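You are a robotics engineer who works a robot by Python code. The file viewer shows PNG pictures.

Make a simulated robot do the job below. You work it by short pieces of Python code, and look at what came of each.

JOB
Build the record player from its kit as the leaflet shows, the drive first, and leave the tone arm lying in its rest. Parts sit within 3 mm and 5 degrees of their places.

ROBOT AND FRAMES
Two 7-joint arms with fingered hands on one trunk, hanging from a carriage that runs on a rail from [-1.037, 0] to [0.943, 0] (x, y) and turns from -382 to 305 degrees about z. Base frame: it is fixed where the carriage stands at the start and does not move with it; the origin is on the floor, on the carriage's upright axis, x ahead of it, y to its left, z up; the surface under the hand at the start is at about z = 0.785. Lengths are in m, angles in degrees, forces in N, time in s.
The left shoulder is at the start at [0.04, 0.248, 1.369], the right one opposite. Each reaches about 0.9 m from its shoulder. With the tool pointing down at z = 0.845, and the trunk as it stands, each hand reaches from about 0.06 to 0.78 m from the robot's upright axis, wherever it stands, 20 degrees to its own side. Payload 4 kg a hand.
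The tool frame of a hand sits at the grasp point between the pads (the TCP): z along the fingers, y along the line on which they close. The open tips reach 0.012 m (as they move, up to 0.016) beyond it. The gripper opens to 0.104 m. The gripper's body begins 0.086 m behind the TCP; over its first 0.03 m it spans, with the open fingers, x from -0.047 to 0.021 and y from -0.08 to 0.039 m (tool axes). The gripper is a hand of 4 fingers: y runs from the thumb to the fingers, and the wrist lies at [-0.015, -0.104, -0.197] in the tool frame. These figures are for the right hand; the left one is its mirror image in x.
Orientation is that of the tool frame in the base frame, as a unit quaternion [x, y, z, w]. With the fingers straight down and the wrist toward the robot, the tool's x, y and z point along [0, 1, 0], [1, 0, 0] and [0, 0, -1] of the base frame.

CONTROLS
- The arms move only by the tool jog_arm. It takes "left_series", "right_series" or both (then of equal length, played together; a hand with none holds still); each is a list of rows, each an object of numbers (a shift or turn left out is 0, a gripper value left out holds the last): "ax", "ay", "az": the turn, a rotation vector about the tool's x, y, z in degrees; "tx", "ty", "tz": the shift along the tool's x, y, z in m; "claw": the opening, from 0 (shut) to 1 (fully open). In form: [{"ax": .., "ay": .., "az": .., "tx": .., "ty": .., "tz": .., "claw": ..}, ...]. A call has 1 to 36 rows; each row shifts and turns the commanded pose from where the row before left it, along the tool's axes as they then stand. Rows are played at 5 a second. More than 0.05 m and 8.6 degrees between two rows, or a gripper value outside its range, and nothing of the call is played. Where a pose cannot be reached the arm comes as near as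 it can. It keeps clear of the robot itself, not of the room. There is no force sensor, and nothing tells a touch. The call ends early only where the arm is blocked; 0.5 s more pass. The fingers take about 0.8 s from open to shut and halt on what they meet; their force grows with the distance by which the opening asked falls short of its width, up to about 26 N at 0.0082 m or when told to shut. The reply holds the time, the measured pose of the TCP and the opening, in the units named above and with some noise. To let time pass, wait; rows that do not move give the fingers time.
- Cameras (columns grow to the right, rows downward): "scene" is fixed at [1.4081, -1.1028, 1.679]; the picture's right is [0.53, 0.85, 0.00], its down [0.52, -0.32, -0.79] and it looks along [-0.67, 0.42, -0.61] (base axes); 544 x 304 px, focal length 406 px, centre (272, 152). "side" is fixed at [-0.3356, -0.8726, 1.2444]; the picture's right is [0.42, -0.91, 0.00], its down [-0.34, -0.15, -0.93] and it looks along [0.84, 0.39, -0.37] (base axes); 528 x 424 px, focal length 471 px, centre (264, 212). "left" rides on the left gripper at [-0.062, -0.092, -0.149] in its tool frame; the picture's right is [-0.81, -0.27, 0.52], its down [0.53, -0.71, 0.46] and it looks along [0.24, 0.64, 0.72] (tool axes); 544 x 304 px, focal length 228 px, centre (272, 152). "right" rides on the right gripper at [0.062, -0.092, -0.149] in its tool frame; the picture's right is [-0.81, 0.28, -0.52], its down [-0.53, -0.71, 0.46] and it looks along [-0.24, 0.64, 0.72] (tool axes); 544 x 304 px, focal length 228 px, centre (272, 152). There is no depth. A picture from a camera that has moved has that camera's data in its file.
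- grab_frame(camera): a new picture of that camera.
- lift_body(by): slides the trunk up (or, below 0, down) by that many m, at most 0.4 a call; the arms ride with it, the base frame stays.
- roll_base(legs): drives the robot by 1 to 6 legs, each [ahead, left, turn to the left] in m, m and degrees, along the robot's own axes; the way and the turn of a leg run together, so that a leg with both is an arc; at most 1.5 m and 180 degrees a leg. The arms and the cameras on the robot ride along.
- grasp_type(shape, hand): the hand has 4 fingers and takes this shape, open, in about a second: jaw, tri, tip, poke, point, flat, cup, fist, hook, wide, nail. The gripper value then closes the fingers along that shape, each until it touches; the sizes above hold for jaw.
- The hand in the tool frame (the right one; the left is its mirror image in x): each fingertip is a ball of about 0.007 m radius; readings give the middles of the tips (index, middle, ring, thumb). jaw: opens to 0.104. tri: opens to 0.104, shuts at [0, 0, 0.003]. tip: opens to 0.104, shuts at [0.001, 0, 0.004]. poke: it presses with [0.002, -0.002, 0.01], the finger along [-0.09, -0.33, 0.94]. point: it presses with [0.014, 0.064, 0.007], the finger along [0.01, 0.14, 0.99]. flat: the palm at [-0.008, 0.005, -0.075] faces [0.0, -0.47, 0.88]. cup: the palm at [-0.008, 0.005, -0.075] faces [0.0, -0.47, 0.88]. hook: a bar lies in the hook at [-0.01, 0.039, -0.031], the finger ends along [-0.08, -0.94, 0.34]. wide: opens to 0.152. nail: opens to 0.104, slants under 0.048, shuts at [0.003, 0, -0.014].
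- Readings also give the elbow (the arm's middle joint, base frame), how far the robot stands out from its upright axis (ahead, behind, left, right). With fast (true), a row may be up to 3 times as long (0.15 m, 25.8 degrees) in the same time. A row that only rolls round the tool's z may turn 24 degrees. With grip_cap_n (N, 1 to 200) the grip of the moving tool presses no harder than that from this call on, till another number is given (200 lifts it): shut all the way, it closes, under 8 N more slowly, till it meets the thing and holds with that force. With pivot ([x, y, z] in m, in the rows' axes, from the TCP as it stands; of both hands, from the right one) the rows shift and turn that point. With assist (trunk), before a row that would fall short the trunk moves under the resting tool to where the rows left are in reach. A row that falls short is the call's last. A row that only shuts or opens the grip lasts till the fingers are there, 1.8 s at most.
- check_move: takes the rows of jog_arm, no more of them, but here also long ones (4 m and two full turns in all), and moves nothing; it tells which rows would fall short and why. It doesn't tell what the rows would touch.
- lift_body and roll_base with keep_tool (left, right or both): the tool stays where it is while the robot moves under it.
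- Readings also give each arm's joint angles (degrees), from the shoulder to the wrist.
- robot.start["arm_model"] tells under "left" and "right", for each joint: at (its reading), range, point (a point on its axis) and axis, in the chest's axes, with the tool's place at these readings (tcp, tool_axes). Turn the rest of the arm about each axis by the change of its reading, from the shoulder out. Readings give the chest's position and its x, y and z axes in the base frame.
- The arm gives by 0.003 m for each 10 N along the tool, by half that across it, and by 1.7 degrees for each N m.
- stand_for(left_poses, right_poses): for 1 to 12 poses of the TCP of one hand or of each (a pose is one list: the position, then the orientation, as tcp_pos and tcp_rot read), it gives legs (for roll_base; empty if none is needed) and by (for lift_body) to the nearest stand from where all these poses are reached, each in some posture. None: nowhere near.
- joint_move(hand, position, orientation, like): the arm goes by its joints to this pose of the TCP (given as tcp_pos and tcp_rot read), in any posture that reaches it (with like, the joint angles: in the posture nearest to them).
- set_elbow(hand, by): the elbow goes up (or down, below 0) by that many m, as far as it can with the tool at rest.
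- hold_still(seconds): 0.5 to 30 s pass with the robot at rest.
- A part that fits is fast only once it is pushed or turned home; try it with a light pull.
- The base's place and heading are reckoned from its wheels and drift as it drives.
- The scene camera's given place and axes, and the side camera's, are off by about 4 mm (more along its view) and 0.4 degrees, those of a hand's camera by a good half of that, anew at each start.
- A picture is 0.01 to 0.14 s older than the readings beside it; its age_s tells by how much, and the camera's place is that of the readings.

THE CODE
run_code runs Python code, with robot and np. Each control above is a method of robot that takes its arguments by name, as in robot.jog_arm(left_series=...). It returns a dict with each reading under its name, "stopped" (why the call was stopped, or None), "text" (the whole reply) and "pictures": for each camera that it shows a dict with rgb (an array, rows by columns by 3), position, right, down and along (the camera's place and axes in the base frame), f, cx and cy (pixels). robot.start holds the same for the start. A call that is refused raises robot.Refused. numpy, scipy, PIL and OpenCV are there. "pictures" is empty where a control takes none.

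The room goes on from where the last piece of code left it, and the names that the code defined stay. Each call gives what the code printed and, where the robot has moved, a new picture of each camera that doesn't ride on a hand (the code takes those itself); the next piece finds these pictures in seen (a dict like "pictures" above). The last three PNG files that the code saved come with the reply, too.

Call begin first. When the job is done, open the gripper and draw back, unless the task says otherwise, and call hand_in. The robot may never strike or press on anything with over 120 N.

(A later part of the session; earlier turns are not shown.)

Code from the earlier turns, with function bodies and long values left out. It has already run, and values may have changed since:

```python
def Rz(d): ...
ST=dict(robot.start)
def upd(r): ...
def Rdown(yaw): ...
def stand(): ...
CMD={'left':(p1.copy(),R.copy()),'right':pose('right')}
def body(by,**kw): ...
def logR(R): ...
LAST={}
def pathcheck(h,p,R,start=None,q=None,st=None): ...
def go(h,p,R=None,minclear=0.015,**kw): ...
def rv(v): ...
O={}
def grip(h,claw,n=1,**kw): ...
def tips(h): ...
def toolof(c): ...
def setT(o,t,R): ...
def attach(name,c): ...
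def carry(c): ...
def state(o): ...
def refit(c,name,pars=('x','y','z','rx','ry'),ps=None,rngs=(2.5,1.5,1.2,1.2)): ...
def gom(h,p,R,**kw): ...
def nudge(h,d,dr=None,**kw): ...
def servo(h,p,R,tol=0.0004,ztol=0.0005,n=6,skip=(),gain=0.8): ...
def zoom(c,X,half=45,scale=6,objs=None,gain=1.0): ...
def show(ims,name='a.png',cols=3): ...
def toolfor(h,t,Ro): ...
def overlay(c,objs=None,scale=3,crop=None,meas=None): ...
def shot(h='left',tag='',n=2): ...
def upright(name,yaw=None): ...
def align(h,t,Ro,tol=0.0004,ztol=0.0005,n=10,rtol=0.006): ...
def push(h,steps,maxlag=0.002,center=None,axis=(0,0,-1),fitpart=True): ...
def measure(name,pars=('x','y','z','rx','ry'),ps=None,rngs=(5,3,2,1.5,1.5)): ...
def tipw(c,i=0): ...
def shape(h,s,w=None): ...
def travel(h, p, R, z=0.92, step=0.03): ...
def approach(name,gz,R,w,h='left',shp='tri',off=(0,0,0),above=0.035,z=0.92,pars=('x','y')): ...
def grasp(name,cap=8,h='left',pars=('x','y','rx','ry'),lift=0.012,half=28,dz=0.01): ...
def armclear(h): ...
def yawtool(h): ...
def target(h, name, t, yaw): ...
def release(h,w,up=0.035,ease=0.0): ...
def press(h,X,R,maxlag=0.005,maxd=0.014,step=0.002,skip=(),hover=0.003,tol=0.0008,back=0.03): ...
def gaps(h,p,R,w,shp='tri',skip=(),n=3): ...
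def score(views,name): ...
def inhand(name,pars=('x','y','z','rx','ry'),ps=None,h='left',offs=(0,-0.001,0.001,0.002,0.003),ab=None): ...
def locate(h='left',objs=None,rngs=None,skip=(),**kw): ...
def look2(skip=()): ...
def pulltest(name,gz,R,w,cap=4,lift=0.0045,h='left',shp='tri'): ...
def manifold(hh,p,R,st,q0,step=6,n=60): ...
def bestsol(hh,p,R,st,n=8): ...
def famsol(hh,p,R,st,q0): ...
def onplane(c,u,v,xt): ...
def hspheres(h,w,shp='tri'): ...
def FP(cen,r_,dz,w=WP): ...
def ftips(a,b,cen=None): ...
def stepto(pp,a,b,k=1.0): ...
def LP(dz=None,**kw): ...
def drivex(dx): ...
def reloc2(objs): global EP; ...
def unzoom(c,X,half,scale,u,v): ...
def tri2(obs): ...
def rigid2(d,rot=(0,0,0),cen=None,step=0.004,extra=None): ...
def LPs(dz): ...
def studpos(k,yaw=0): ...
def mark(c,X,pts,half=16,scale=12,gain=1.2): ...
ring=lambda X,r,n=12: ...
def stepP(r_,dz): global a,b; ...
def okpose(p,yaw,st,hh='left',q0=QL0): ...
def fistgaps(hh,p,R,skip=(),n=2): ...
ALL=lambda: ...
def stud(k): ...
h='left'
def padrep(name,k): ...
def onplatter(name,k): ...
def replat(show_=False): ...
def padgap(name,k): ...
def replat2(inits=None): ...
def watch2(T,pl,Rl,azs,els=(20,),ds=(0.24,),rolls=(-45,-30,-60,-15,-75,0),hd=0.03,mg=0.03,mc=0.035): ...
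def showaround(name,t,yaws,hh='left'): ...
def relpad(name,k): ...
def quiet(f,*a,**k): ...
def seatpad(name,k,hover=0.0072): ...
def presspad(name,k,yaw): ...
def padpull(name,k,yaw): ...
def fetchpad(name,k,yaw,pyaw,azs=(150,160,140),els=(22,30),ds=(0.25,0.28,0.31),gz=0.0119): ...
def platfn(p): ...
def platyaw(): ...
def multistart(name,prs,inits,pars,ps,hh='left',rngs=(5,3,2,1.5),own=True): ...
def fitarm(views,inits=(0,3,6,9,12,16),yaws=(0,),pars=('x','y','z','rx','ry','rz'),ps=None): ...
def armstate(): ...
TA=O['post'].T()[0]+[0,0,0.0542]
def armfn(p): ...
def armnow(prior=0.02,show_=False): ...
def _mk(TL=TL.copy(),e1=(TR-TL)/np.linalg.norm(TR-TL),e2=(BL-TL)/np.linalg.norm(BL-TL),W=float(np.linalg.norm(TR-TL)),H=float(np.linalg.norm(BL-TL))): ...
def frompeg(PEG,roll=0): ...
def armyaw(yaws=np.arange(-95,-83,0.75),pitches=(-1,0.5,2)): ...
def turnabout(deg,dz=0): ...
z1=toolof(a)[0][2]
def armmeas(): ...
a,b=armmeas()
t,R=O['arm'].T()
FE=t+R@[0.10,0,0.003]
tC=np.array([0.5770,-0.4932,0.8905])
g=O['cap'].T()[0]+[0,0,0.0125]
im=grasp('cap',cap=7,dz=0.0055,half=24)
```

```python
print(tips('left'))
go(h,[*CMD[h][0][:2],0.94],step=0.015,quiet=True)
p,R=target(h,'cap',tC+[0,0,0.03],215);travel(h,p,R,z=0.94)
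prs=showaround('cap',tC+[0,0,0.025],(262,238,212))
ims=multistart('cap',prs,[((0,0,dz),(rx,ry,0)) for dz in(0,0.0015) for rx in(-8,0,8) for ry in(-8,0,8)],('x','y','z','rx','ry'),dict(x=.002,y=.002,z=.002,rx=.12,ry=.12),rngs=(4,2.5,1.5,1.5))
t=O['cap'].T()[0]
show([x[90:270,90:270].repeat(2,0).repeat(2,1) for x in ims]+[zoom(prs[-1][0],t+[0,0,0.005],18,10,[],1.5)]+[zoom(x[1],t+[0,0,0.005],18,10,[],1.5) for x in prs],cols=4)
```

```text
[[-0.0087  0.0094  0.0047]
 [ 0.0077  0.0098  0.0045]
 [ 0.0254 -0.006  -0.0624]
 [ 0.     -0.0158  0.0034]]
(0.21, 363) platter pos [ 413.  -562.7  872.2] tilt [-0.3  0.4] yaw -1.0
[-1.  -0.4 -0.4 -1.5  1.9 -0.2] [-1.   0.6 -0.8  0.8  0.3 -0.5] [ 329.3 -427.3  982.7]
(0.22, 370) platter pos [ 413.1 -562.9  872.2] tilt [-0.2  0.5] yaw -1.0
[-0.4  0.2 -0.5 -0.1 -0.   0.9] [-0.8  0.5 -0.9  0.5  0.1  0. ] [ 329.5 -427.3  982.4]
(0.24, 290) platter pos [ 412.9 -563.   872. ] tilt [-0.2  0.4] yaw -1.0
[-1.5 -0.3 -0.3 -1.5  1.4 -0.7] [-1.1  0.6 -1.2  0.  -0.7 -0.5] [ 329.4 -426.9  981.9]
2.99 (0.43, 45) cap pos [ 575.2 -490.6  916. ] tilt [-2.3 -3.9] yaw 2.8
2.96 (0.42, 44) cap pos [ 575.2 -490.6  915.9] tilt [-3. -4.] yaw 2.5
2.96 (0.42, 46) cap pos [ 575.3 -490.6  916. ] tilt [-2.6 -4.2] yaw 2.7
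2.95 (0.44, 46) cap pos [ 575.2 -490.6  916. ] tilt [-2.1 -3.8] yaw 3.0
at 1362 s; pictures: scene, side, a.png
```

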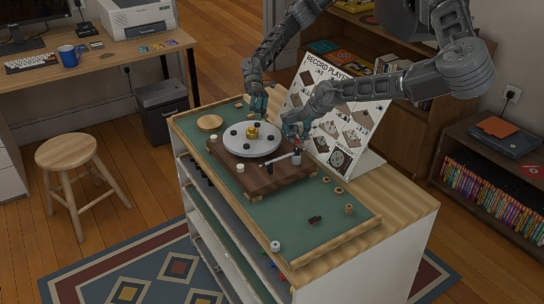

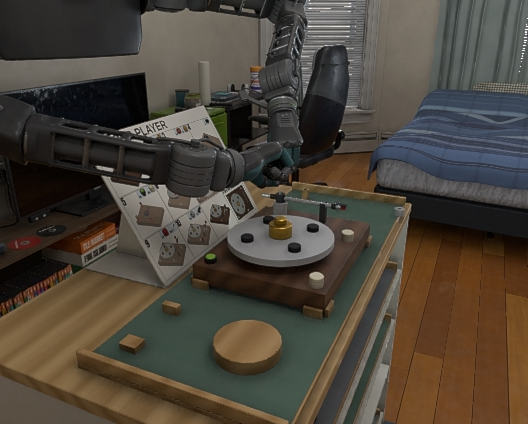

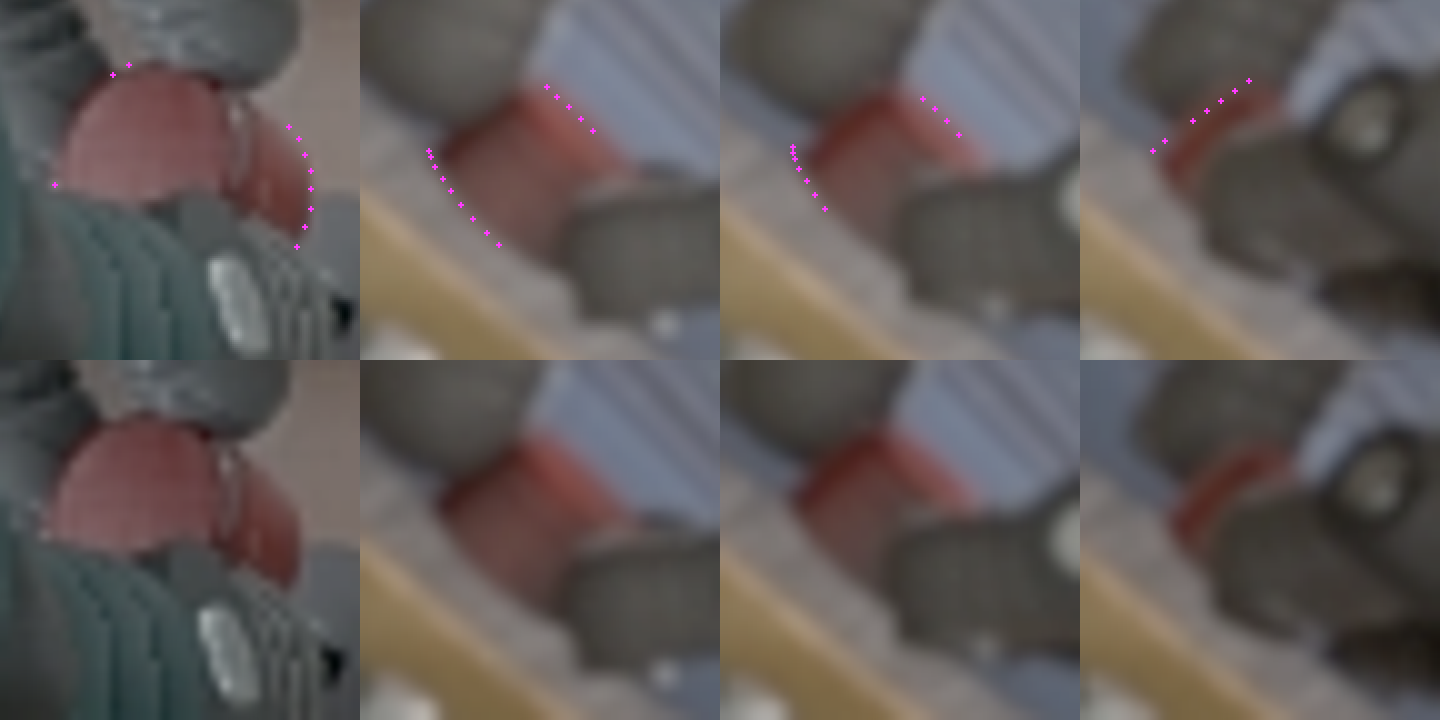

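```python
Ro=Rz(248-yawtool('left'))@rv(0.8*np.cross(O['cap'].T()[1][:,2],[0,0,1]))@O['cap'].T()[1]
p,R=toolfor('left',tC+[0,0,0.016],Ro);gom('left',p,R,quiet=True,step=0.008);print(armclear('left'))
align('left',tC+[0,0,0.0135],Ro,tol=0.0008,ztol=0.001,n=4);a,b=inhand('cap',offs=(0,-0.001,0.001))
show([zoom(x,tC+[0,0,0.012],22,10,o_,1.5) for o_ in(None,[]) for x in(a,b)],cols=2)
```

```text
0.107
align 1 err [0.38 0.51 0.31] [-0.02 -0.12  0.04]
inhand 0.90 (0.3, 14) shift [0.4 0.6 0.2] [-0.4  0.  -0. ] cap pos [ 577.  -493.1  903.9] tilt [ 0.2 -0.5] yaw 38.2
at 1364 s; pictures: scene, side, a.png
```

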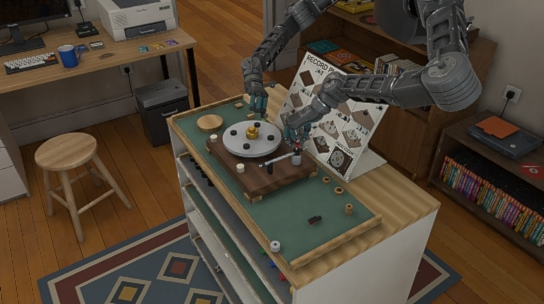

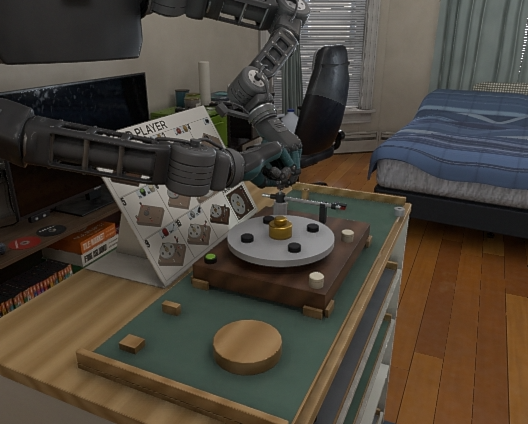

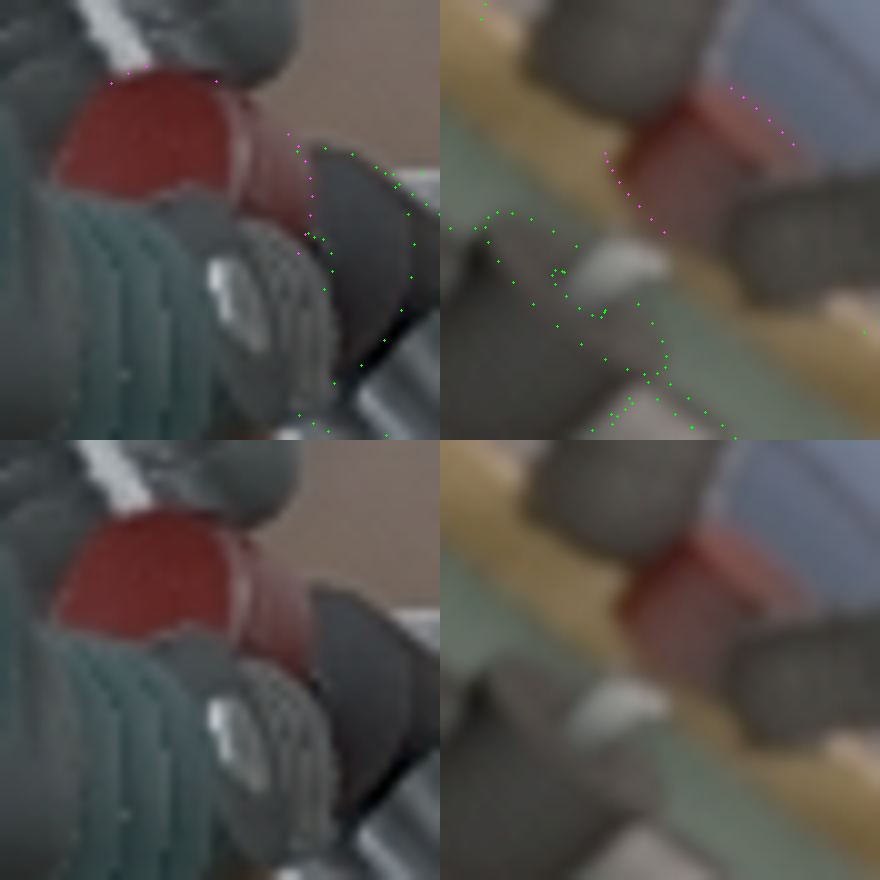

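```python
align('left',tC+[0,0,0.0108],O['cap'].T()[1],tol=0.0003,n=8)
c,lag=push('left',[0.002,0.002,0.002,0.002,0.002,0.001],center=tC,maxlag=0.002);a,b=look2()
show([zoom(x,tC+[0,0,0.005],22,10,o_,1.5) for o_ in(None,[]) for x in(a,b)],cols=2)
```

```text
align 4 err [ 0.03 -0.06 -0.35] [ 0.01 -0.02  0.03]
  cmd 2.0 lag 0.5 [ 576.6 -492.6  900.2]  slip [-0.3 -0.2 -0.2] (0.32, 11)
  cmd 4.0 lag -0.1 [ 576.5 -492.6  897.5]  slip [-0.1 -0.1 -0.3] (0.19, 8)
  cmd 6.0 lag -0.1 [ 577.4 -493.1  895.6]  slip [-0.4  0.  -0.4] (0.32, 8)
  cmd 8.0 lag -0.2 [ 577.3 -493.1  893.4]  slip [-0.3 -0.  -0.4] (0.2, 7)
  cmd 10.0 lag -0.5 [ 577.3 -493.   891.2]  slip [-0.3 -0.1 -0.4] (0.24, 7)
  cmd 11.0 lag 0.0 [ 577.2 -493.1  890.7]  slip [-0.2 -0.   0.2] (0.28, 7)
at 1370 s; pictures: scene, side, a.png
```

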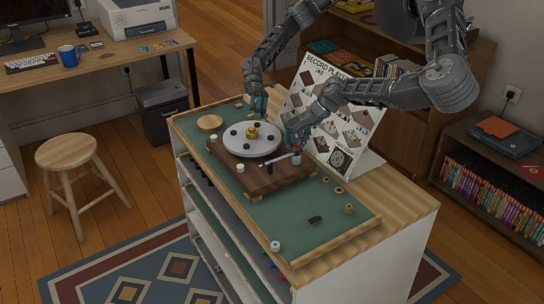

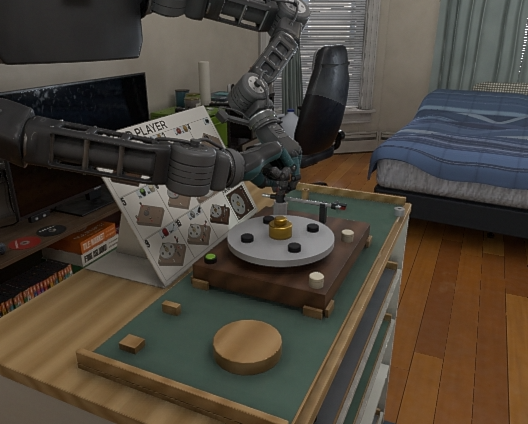

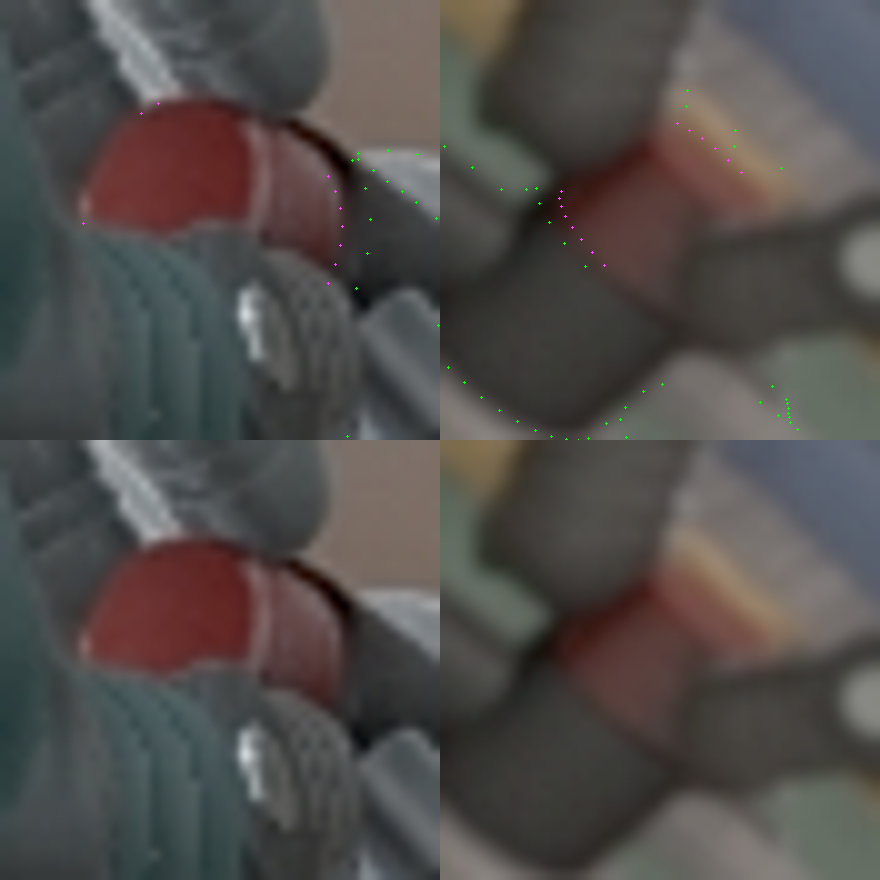

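```python
release('left',0.029,up=0.04);setT(O['cap'],tC,np.eye(3));O['cap'].use=False
a,b=measure('cap',('x','y','z'))
shape('left','poke');grip('left',0,grip_cap_n=200)
c=press('left',O['cap'].T()[0]+[0,0,0.0117],Rdown(235),maxlag=0.0072,maxd=0.012,step=0.0025,back=0.03)
a,b=measure('cap',('x','y','z'))
im=pulltest('cap',0.0105,Rdown(235),0.029,cap=4)
a,b=measure('cap',('x','y','z'));armmeas()
show(im+[zoom(x,tC+[0,0,0.005],30,7,None,1.5) for x in(a,b)],cols=2)
```

```text
measure (0.45, 61) cap pos [ 577.2 -492.9  890.5] tilt [0. 0.] yaw 0.0
left at [ 0.5714 -0.4906  0.9158] err mm/deg [-6.1  3.7  0.4] [0.2 0.2 0.7] w 0.0002
Traceback (most recent call last):
  File "code216", line 4, in <module>
    c=press('left',O['cap'].T()[0]+[0,0,0.0117],Rdown(235),maxlag=0.0072,maxd=0.012,step=0.0025,back=0.03)
  File "code57", line 5, in press
    gom(h,p+[0,0,0.012],R,step=0.015,quiet=True);nudge(h,[0,0,-0.012],step=0.006);c=servo(h,p,R,tol=tol,ztol=0.001,skip=skip,n=4)
                                                 ~~~~~^^^^^^^^^^^^^^^^^^^^^^^^^^^
  File "code31", line 30, in nudge
    return goto(h,CMD[h][0]+E.T@np.array(d,float),R,quiet=True,**kw)
  File "code51", line 11, in goto
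    if bad: CMD[h]=pose(h);raise Off()
                           ^^^^^^^^^^^
Off
at 1377 s; pictures: scene, side
```

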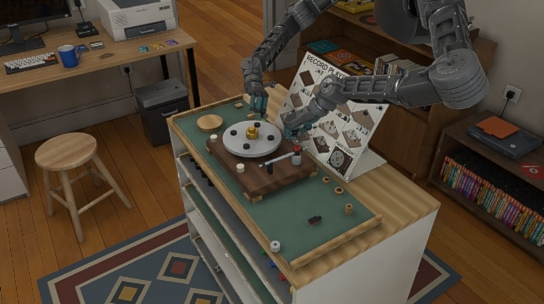

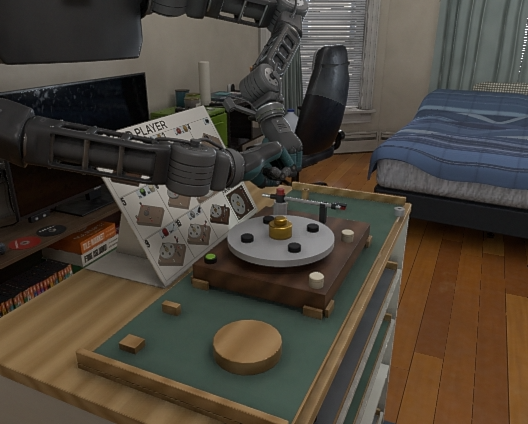

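```python
print(ST['left_joint angles'],armclear('left'),[l for l in LAST['r']['text'].split('\n') if 'reach' in l or 'block' in l])
a,b=look2();print(np.round(toolof(a)[0]*1000,1),np.round(tipw(a,0)*1000,1))
show([zoom(x,tC+[0,0,0.012],35,6,None,1.5) for x in(a,b)],cols=2)
```

```text
[65.6, 75.1, -101.9, 128.0, 23.9, -46.9, 69.5] 0.132 []
[ 572.9 -490.4  915.6] [ 575.9 -477.1  917.6]
at 1377 s; pictures: a.png
```

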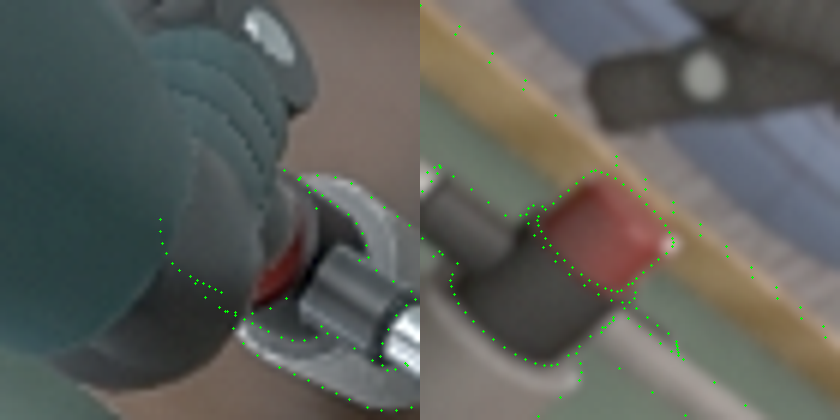

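```python
print(ST['left_shape'],ST['left_width'],tips('left'))
nudge('left',[0,0,0.015]);upd(robot.hold_still(seconds=1));print(ST['left_shape'],ST['left_width'],tips('left'))
upd(robot.grasp_type(shape='poke',hand='left'));print(ST['left_shape'],ST['left_width'],tips('left'))
grip('left',0,grip_cap_n=200);print(ST['left_shape'],ST['left_width'],tips('left'))
upd(robot.hold_still(seconds=1));print(ST['left_shape'],ST['left_width'],tips('left'))
```

```text
poke 0.0002 [[-0.005  -0.0126 -0.002 ]
 [ 0.0091 -0.004  -0.0476]
 [ 0.0251 -0.0074 -0.0542]
 [-0.0159  0.0092 -0.0385]]
poke 0.0002 [[-0.005  -0.0126 -0.002 ]
 [ 0.0091 -0.004  -0.0476]
 [ 0.0251 -0.0074 -0.0542]
 [-0.0159  0.0092 -0.0385]]
poke 0.0002 [[-0.005  -0.0126 -0.002 ]
 [ 0.0091 -0.004  -0.0476]
 [ 0.0251 -0.0074 -0.0542]
 [-0.0159  0.0092 -0.0385]]
poke 0.0002 [[-0.005  -0.0126 -0.002 ]
 [ 0.0091 -0.004  -0.0476]
 [ 0.0251 -0.0074 -0.0542]
 [-0.0159  0.0092 -0.0385]]
poke 0.0002 [[-0.005  -0.0126 -0.002 ]
 [ 0.0091 -0.004  -0.0476]
 [ 0.0251 -0.0074 -0.0542]
 [-0.0159  0.0092 -0.0385]]
at 1381 s; pictures: scene, side
```

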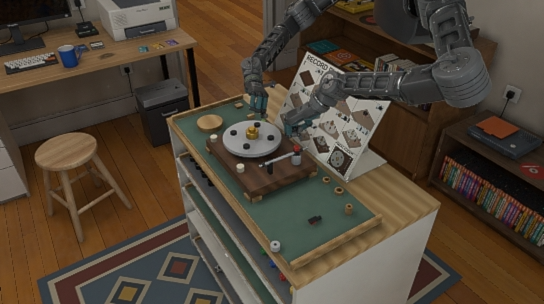

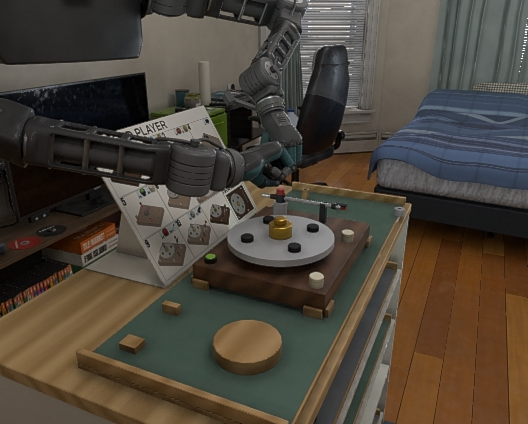

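```python
nudge('left',[0,0,0.02])
grip('left',1.0,n=2);print(ST['left_width'],tips('left'))
grip('left',0.3,n=2);print(ST['left_width'],tips('left'))
grip('left',0.0,n=2);print(ST['left_width'],tips('left'))
```

```text
0.0002 [[-0.005  -0.0126 -0.002 ]
 [ 0.0091 -0.004  -0.0476]
 [ 0.0251 -0.0074 -0.0542]
 [-0.0159  0.0092 -0.0385]]
0.0002 [[-0.005  -0.0126 -0.002 ]
 [ 0.0091 -0.004  -0.0476]
 [ 0.0251 -0.0074 -0.0542]
 [-0.0159  0.0092 -0.0385]]
0.0002 [[-0.005  -0.0126 -0.002 ]
 [ 0.0091 -0.004  -0.0476]
 [ 0.0251 -0.0074 -0.0542]
 [-0.0159  0.0092 -0.0385]]
at 1393 s; pictures: scene, side
```

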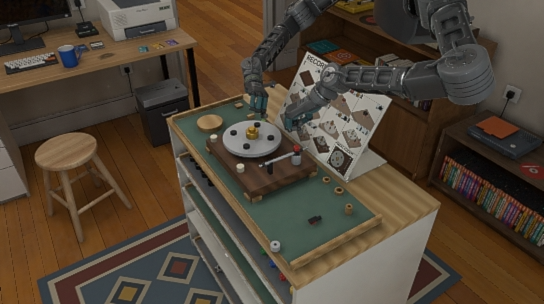

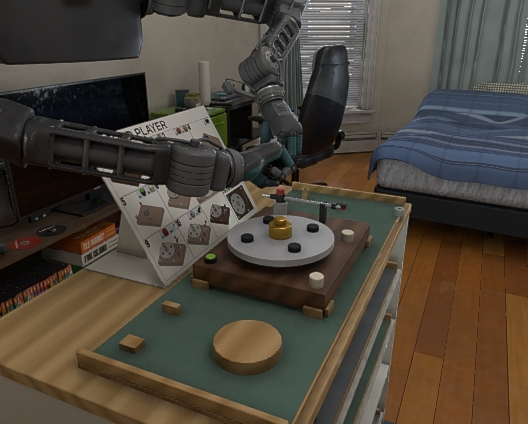

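```python
upd(robot.grasp_type(shape='tri',hand='left'));print(ST['left_width'],tips('left'))
upd(robot.grasp_type(shape='poke',hand='left'));print(ST['left_width'],tips('left'))
upd(robot.hold_still(seconds=1));print(ST['left_width'],tips('left'))
```

```text
0.0972 [[-0.0081  0.0539  0.0042]
 [ 0.0088  0.057   0.0049]
 [ 0.0251 -0.0074 -0.0542]
 [-0.0021 -0.0573  0.003 ]]
0.0 [[-0.0008  0.0064  0.0052]
 [ 0.0092 -0.003  -0.0455]
 [ 0.026  -0.0069 -0.0511]
 [-0.0113  0.0012 -0.0386]]
0.0 [[-0.0022  0.0014  0.0032]
 [ 0.01   -0.0045 -0.0469]
 [ 0.0248 -0.0071 -0.0547]
 [-0.0066 -0.0027 -0.0402]]
at 1396 s; pictures: scene, side
```

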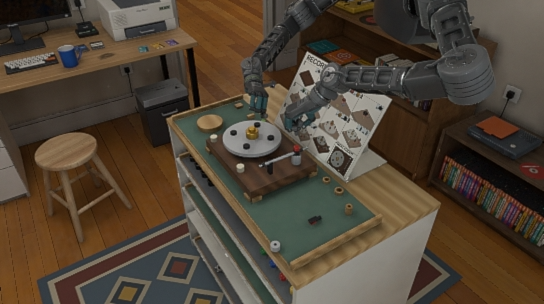

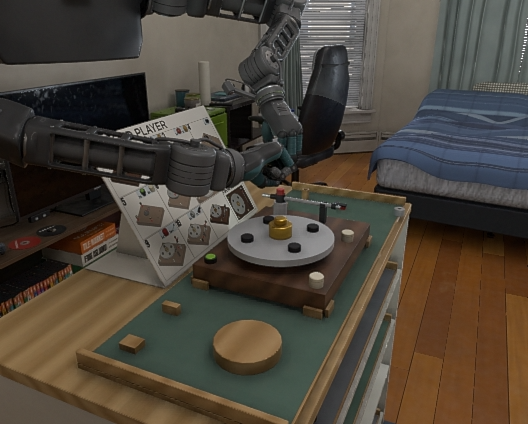

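```python
def poke(hh='left'):
    upd(robot.grasp_type(shape='tri',hand=hh));grip(hh,1.0,grip_cap_n=200);upd(robot.grasp_type(shape='poke',hand=hh));upd(robot.hold_still(seconds=1));t=tips(hh)[0];assert abs(t[1])<0.004,t
c=press('left',O['cap'].T()[0]+[0,0,0.0117],Rdown(235),maxlag=0.0072,maxd=0.012,step=0.0025,back=0.03)
a,b=measure('cap',('x','y','z'))
im=pulltest('cap',0.0105,Rdown(235),0.029,cap=4)
a,b=measure('cap',('x','y','z'));armmeas()
show(im+[zoom(x,tC+[0,0,0.005],30,7,None,1.5) for x in(a,b)],cols=2)
```

```text
servo 1 err [-0.55 -0.03  0.4 ] [ 0.07 -0.14  0.23]
press cmd:tip-above-top 2:1.2 5:0.6 8:0.1 10:0.1 lag 7.5
measure (0.37, 68) cap pos [ 577.1 -493.4  890.9] tilt [0. 0.] yaw 0.0
servo 1 err [ 0.13  0.57 -0.68] [ 0.14 -0.07  0.12]
pull: hand rose 2.4 part rose -0.1 w 0.0089 fast
measure (0.47, 57) cap pos [ 577.4 -493.3  890.7] tilt [0. 0.] yaw 0.0
0.98 (0.48, 151) hub [ 577. -493.  873.] pitch(front down) -0.5 roll 0.5 yaw -90.9
at 1413 s; pictures: scene, side, a.png
```

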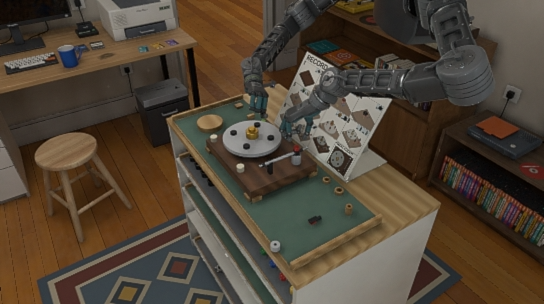

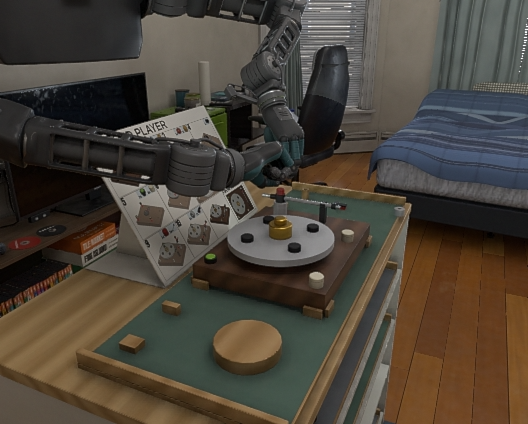

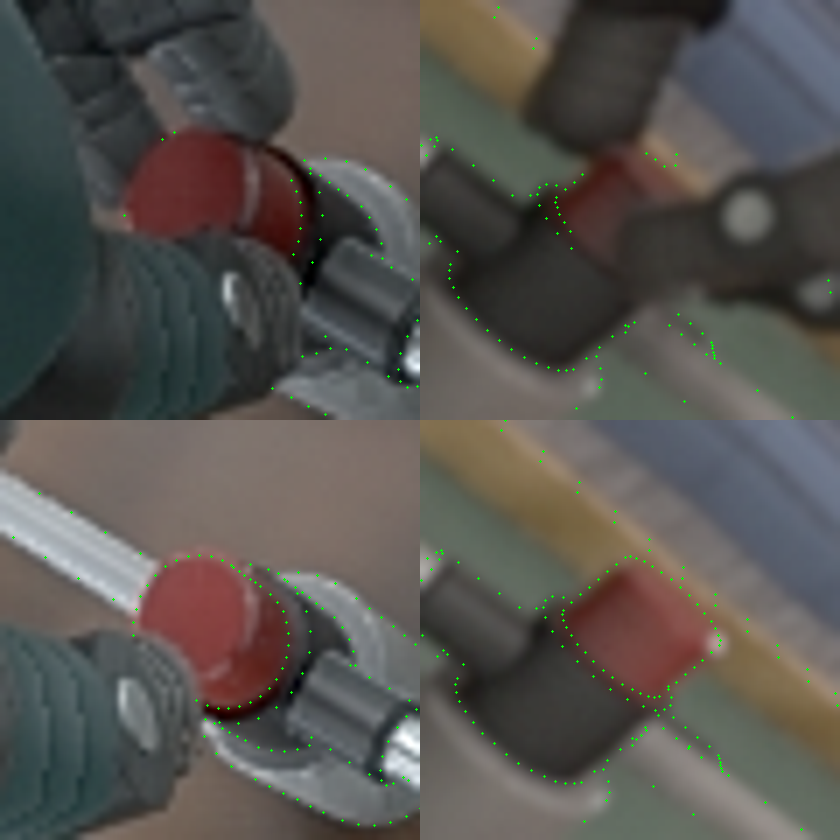

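```python
O['cap'].use=True
g=O['cw'].T()[0]+[0,0,0.0135];print(gaps('left',g,Rdown(268),0.038,skip=('cw',),n=2),okpose(g,268,stand()))
approach('cw',0.0135,Rdown(268),0.038,z=0.94,above=0.04)
im=grasp('cw',cap=8,dz=0.008,half=28,lift=0.008);show(im,cols=4)
```

```text
[('rim', 47.5), ('head', 89.6)] (69.3, 0.173)
seen (0.17, 46) moved [-0.6 -1.   0. ]
servo 5 err [ 0.25 -1.03 -0.21] [ 0.29 -0.19 -0.27]
before (0.25, 51) cw pos [ 806.6 -721.9  795.2] tilt [-0.3  0.2] yaw 0.0
closed (0.22, 32) cw pos [ 806.2 -721.4  795.2] tilt [-0.1 -0.1] yaw -0.0 w 0.0185 [[-8.7, 14.8, 3.7], [9.3, 15.9, 3.6], [-0.4, -19.0, 3.1]]
lifted (0.28, 33) cw pos [ 808.8 -721.8  802.8] tilt [ 0.5 -1.2] yaw -0.0 shift [ 0. -0.  0.]
at 1425 s; pictures: scene, side, a.png
```

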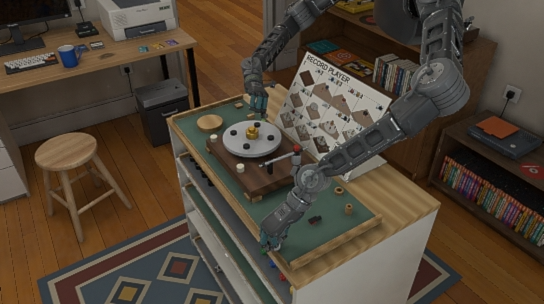

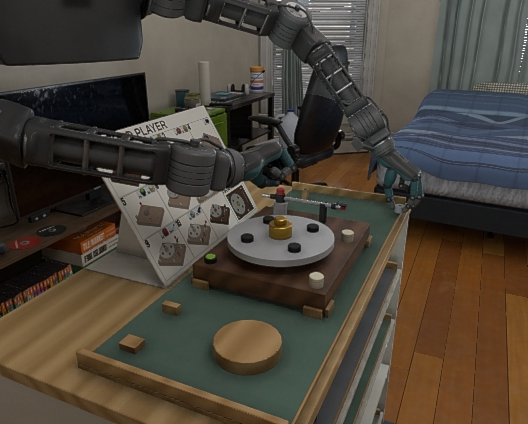

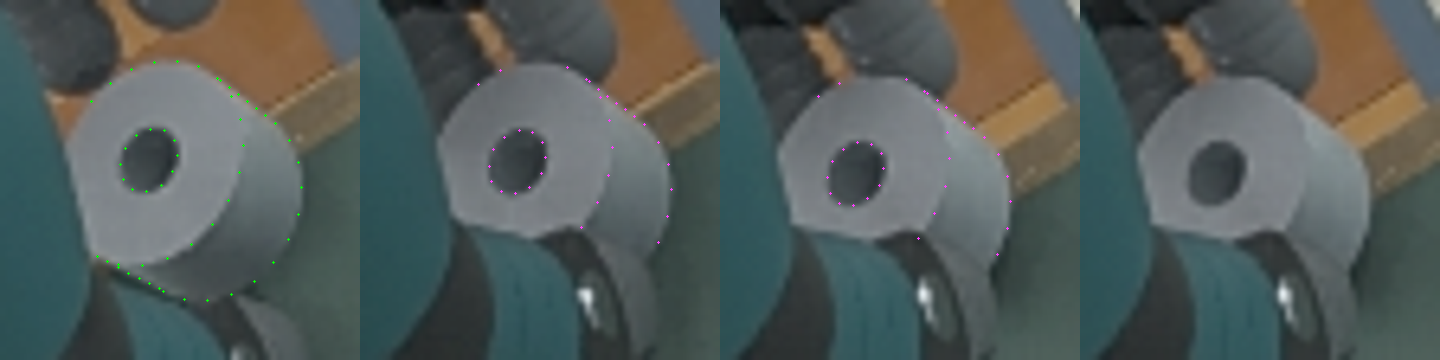

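```python
nudge('left',[0,0.02,0.02],step=0.008)
def Rtilt(yaw,th):
    R=Rdown(yaw)@rv([0,np.radians(th),0])
    return R if R[2,0]*th>0 else Rdown(yaw)@rv([0,-np.radians(th),0])
def gapsm(hh,p,R,w,shp,skip=(),n=2):
    s=hspheres(hh,w,shp);X=s[:,:3]@R.T+p;far=s[:,2]<-0.02
    return gaps(hh,p,R,w,shp,skip,n)+[('mat',round(float((X[far,2]-s[far,3]).min()-0.795)*1000,1))]
q0=ST['left_joint angles'];st=stand()
for P0 in([0.80,-0.655],[0.76,-0.655]):
  for yw in(200,225,250,275):
    out_=[]
    for th,hz in((45,0.0095),(-45,0.0131)):
        R=Rtilt(yw,th);p=np.r_[P0,0.795+hz]-R@[0,0,0.0035];r=famsol('left',p,R,st,q0);out_.append((gapsm('left',p,R,0.038,'tip',('cw',),1),r and r[:3]))
    print(P0,yw,out_)
```

```text
[0.8, -0.655] 200 [([('stand', 16.6), ('mat', 18.4)], (55.5, 0.178, [-10, 68, -28, 88, -45, -6, 54])), ([('rim', 30.5), ('mat', 9.1)], None)]
[0.8, -0.655] 225 [([('head', 24.0), ('mat', 18.4)], (50.3, 0.126, [-12, 54, -17, 94, -13, -33, 20])), ([('rim', 22.0), ('mat', 9.1)], None)]
[0.8, -0.655] 250 [([('head', 20.4), ('mat', 18.4)], (52.3, 0.133, [25, 62, -64, 91, -6, -63, 53])), ([('rim', 16.6), ('mat', 9.1)], (34.6, 0.12, [17, 48, -15, 37, -58, 63, 134]))]
[0.8, -0.655] 275 [([('plinth', 7.0), ('mat', 18.4)], (37.5, 0.157, [62, 52, -109, 79, 23, -77, 75])), ([('rim', 13.2), ('mat', 9.1)], (65.3, 0.181, [28, 73, -78, 67, 36, 24, 100]))]
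[0.76, -0.655] 200 [([('stand', 16.2), ('mat', 18.4)], (53.1, 0.157, [-9, 62, -25, 91, -5, -10, 9])), ([('head', 47.8), ('mat', 9.1)], None)]
[0.76, -0.655] 225 [([('head', 21.6), ('mat', 18.4)], (49.3, 0.125, [13, 65, -53, 95, -17, -42, 44])), ([('rim', 37.2), ('mat', 9.1)], None)]
[0.76, -0.655] 250 [([('plinth', 12.4), ('mat', 18.4)], (48.2, 0.12, [27, 57, -65, 90, -6, -67, 51])), ([('head', 30.3), ('mat', 9.1)], (44.2, 0.148, [27, 59, -57, 46, -20, 49, 127]))]
[0.76, -0.655] 275 [([('rest', -10.5), ('mat', 18.4)], (34.7, 0.151, [63, 48, -110, 78, 25, -80, 76])), ([('head', 23.4), ('mat', 9.1)], (70.2, 0.179, [27, 72, -75, 72, 40, 18, 94]))]
at 1427 s; pictures: scene, side
```

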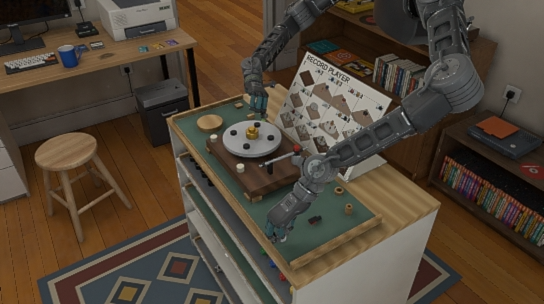

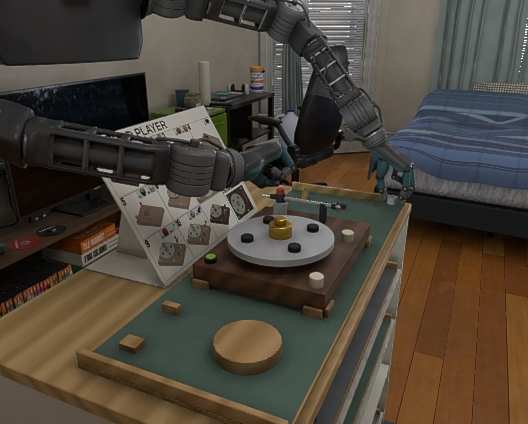

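```python
for P1 in([0.76,-0.66],[0.73,-0.65]):
  for yw in(295,305,315):
    R=Rtilt(yw,-45);p=np.r_[P1,0.8081]-R@[0,0,0.0035];r=famsol('left',p,R,st,q0);r2=famsol('left',p,Rdown(yw),st,q0);print(P1,yw,gapsm('left',p,R,0.038,'tip',('cw',),1),r and r[:3],gapsm('left',p,Rdown(yw),0.104,'tri',('cw',),1),r2 and r2[:3])
P0=np.array([0.79,-0.655,0.7952])
p,R=target('left','cw',P0+[0,0,0.012],262);gom('left',p,R,quiet=True,step=0.01)
align('left',P0+[0,0,0.003],upright('cw'),tol=0.002,ztol=0.0008,n=3)
c,lag=push('left',[0.002,0.0012,0.0008],maxlag=0.001)
release('left',0.04,up=0.045)
t=O['cw'].T()[0];setT(O['cw'],np.r_[t[:2],0.7952],np.eye(3));c=locate('left',skip=['cw']);print(refit(c,'cw',('x','y')),state('cw'))
show([overlay(c,None,2)],cols=1)
```

```text
[0.76, -0.66] 295 [('head', 26.8), ('mat', 9.1)] (52.0, 0.159, [-14, 57, -15, 84, 0, -9, 120]) [('head', 36.3), ('mat', 31.5)] (54.4, 0.155, [18, 62, -46, 90, 20, -60, 88])
[0.76, -0.66] 305 [('head', 27.9), ('mat', 9.1)] (48.7, 0.137, [-17, 48, -6, 89, -3, -20, 118]) [('head', 46.5), ('mat', 31.5)] (53.9, 0.174, [55, 65, -93, 88, 30, -61, 111])
[0.76, -0.66] 315 [('head', 25.4), ('mat', 9.1)] (42.8, 0.111, [-17, 44, -6, 92, -13, -31, 129]) [('head', 56.0), ('mat', 31.5)] (48.6, 0.172, [59, 62, -98, 86, 35, -66, 119])
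[0.73, -0.65] 295 [('head', 28.2), ('mat', 9.1)] (51.3, 0.146, [-15, 54, -14, 88, 1, -13, 115]) [('arm', 55.1), ('mat', 31.5)] (52.2, 0.156, [27, 62, -57, 92, 21, -62, 94])
[0.73, -0.65] 305 [('head', 22.5), ('mat', 9.1)] (46.3, 0.117, [-16, 48, -10, 92, -10, -24, 126]) [('arm', 48.7), ('mat', 31.5)] (50.2, 0.169, [54, 63, -92, 90, 29, -65, 113])
[0.73, -0.65] 315 [('head', 20.5), ('mat', 9.1)] (41.0, 0.089, [-16, 43, -9, 94, -16, -35, 131]) [('arm', 46.9), ('mat', 31.5)] (45.1, 0.168, [59, 60, -98, 88, 35, -70, 121])
align 2 err [-0.28  0.08 -0.31] [-0.02 -0.05  0.24]
  cmd 2.0 lag 0.6 [ 790.3 -655.6  797.1]  slip [0.1 0.1 0.7] (0.22, 31)
  cmd 3.2 lag 1.1 [ 791.2 -655.1  796.4]  slip [0.1 0.1 0.7] (0.23, 31)
  blocked
(0.21, 48) cw pos [ 790.7 -654.2  795.2] tilt [0. 0.] yaw 0.0
at 1435 s; pictures: scene, side, a.png
```

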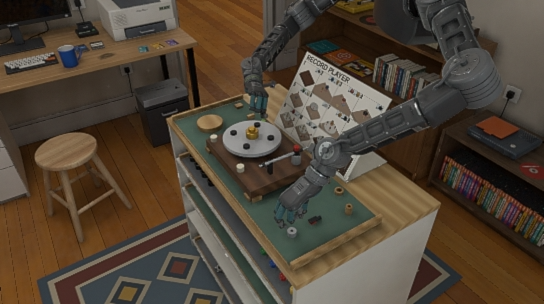

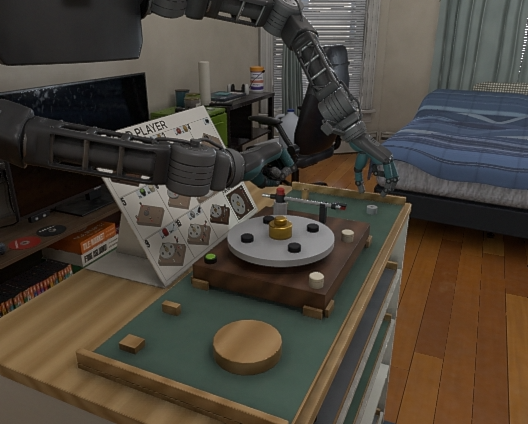

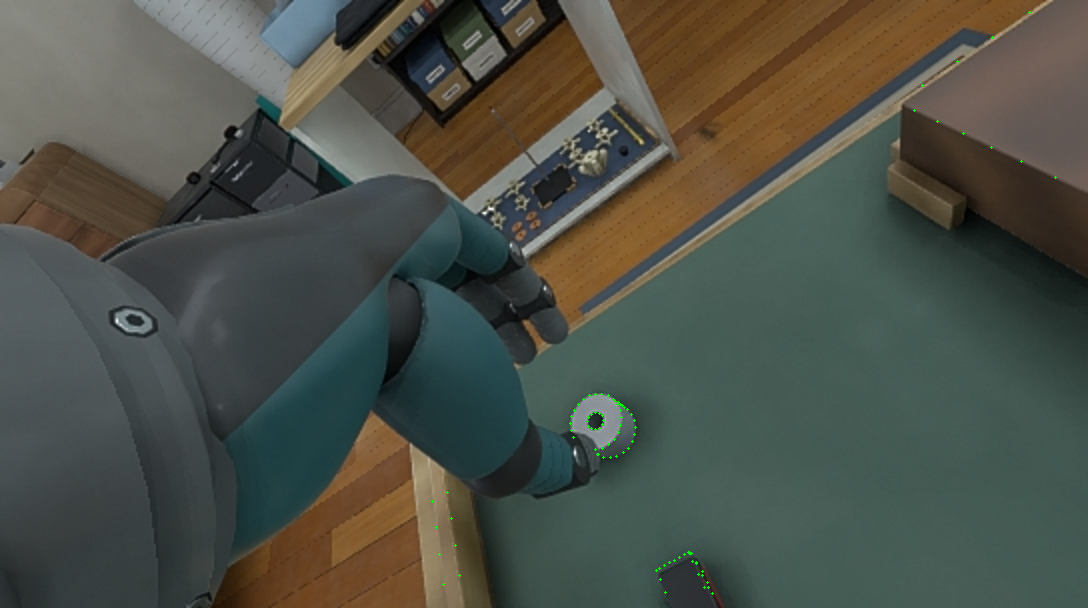

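```python
go('left',[0.79,-0.655,0.88],quiet=True)
shape('left','tip',0.039);print(tips('left'))
Rp=Rtilt(248,45);g=O['cw'].T()[0]+[0,0,0.0096]-Rp@[0,0,0.0036]
print(gapsm('left',g,Rp,0.039,'tip',('cw',),2),pathcheck('left',g+[0,0,0.06],Rp))
gom('left',g+[0,0,0.06],Rp);print(ST['left_joint angles'])
gom('left',g+[0,0,0.025],Rp,step=0.01);print(ST['left_joint angles'],armclear('left'))
c=locate('left');print(c['fit'],np.round((toolof(c)[0]-g)*1000,1),np.round(c['cov']*1000,2))
show([overlay(c,None,2)],cols=1)
```

```text
[[-0.001   0.0272  0.0042]
 [ 0.0094 -0.0038 -0.0467]
 [ 0.0252 -0.0069 -0.0554]
 [ 0.0007 -0.0279  0.003 ]]
[('head', 18.9), ('plinth', 42.3), ('mat', 18.8)] (0.155, 0.857, 42.2, array([ 39.,  70., -77., 101.,   1., -66.,  53.]))
left at [ 0.7898 -0.6541  0.8669] err mm/deg [ 3.1 -0.1 -0.4] [-0.  -0.3 -0.3] w 0.0398
[61.4, 69.7, -104.5, 100.6, 4.2, -65.3, 61.0]
left at [ 0.7885 -0.6557  0.8325] err mm/deg [ 1.8 -1.7  0.2] [-0.1 -0.1 -0.1] w 0.0398
[58.0, 65.7, -104.6, 95.2, 2.1, -63.9, 64.7] 0.153
{'cw': (0.24, 51), 'rim': (0.56, 7)} [ 0.8 -1.4 24.9] [0.31 0.39 0.31 1.14 1.08 1.15]
at 1441 s; pictures: scene, side, a.png
```

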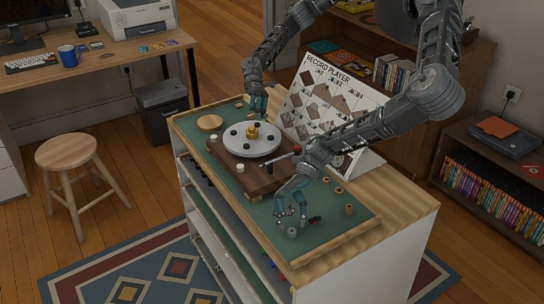

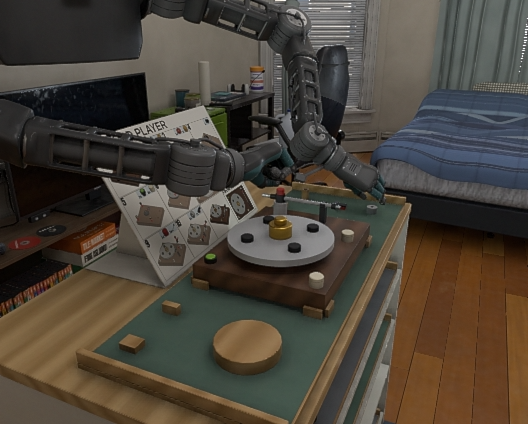

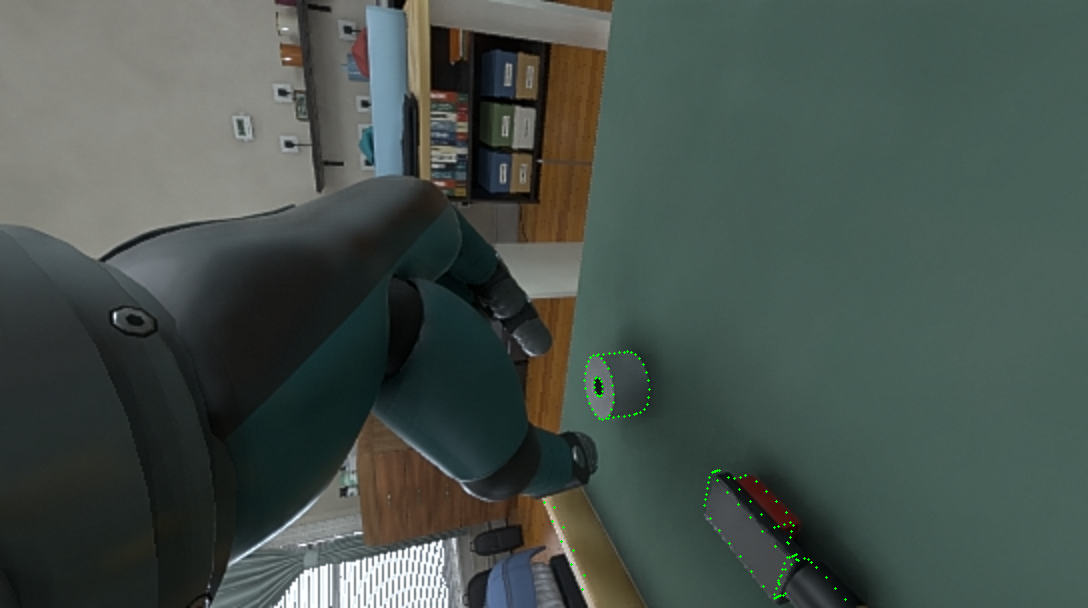

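```python
H1=shot('left',n=4);H1['d']=c['d'].copy()
e=g+[0,0,0.004]-toolof(c)[0];nudge('left',e,step=0.006)
c=servo('left',g,Rp,tol=0.0006,ztol=0.0005,n=6);H2=c
im=grasp('cw',cap=10,dz=0.008,half=28,lift=0.01);show(im,cols=4)
```

```text
servo 6 err [ 0.37  0.15 -0.81] [ 0.11  0.16 -0.  ]
before (0.31, 53) cw pos [ 790.7 -654.3  795.2] tilt [0.1 0.2] yaw -0.0
closed (0.25, 42) cw pos [ 790.3 -651.3  795.2] tilt [-0.5 -0.6] yaw -0.0 w 0.0217 [[-0.4, 15.0, 4.5], [9.7, -4.4, -50.1], [0.0, -20.4, 3.0]]
lifted (0.26, 39) cw pos [ 791.7 -651.2  806. ] tilt [ 0.2 -0.9] yaw 0.0 shift [ 0.2 -1.5 -0.4]
at 1448 s; pictures: scene, side, a.png
```

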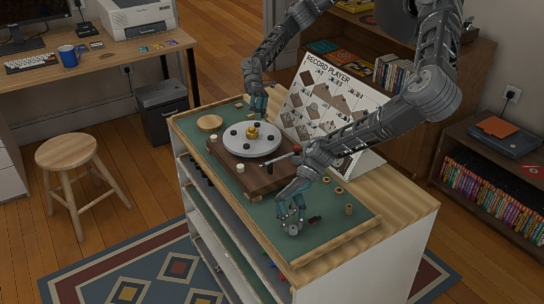

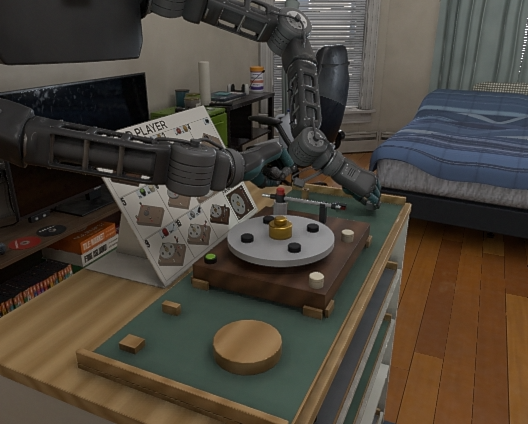

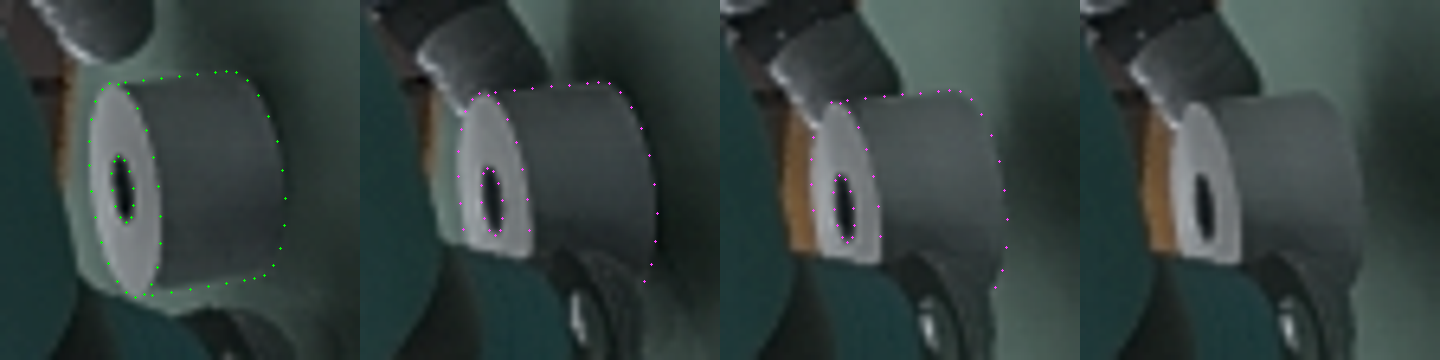

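```python
def cwfit(c,ps=None):
    t0,R0=O['cw'].T();r=refit(c,'cw',('x','y','z','rx','ry'),ps or dict(x=.001,y=.001,z=.001,rx=.05,ry=.05),(3,2,1.3,1.2));attach('cw',c);t,R=O['cw'].T()
    print(r,'centre',np.round((t+R[:,2]*0.008)*1000,1),'axis az %.1f el %.1f'%(np.degrees(np.arctan2(R[1,2],R[0,2])),np.degrees(np.arcsin(R[2,2]))),'slip',np.round((t-t0)*1000,1),np.round(np.degrees(logR(R@R0.T)),1))
P1=np.array([0.755,-0.645])
gom('left',[0.785,-0.65,0.84],Rp,step=0.01,quiet=True)
seq=[(np.r_[0.77,-0.648,0.84],Rdown(280)),(np.r_[P1,0.835],Rtilt(305,-45))]
s_=CMD['left'];q=ST['left_joint angles']
for p,R in seq:
    r=pathcheck('left',p,R,start=s_,q=q);print(r);s_=(p,R);q=r[3]
ims=[]
for p,R in seq:
    gom('left',p,R,astep=4);print(ST['left_joint angles']);c=locate('left');cwfit(c);ims.append(overlay(c,None,1.6))
show(ims,cols=1)
```

```text
(0.159, 0.829, 46.4, array([ 32.,  74., -66.,  96.,  26., -47.,  85.]))
(0.136, 0.825, 41.9, array([-22.,  49.,  -3.,  96.,  -2., -24., 117.]))
left at [ 0.7701 -0.6513  0.841 ] err mm/deg [ 1.8 -2.6  1. ] [-0.1  0.1  0. ] w 0.0218
[54.5, 75.2, -92.7, 95.9, 27.3, -44.0, 91.1]
(0.16, 39) centre [ 769.6 -650.1  835.5] axis az 9.2 el 44.8 slip [ 0.5 -0.4 -0.8] [-0.1 -0.5  0. ]
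left at [ 0.7557 -0.6489  0.8358] err mm/deg [ 2.4 -3.2  0.8] [ 0.   0.1 -0.1] w 0.0214
[1.2, 73.4, -46.1, 94.9, -26.8, -29.6, 171.9]
(0.2, 38) centre [ 752.  -649.5  832.8] axis az 34.1 el 0.1 slip [-0.1 -0.3 -0.6] [ 0.1 -0.2  0. ]
at 1456 s; pictures: scene, side, a.png
```

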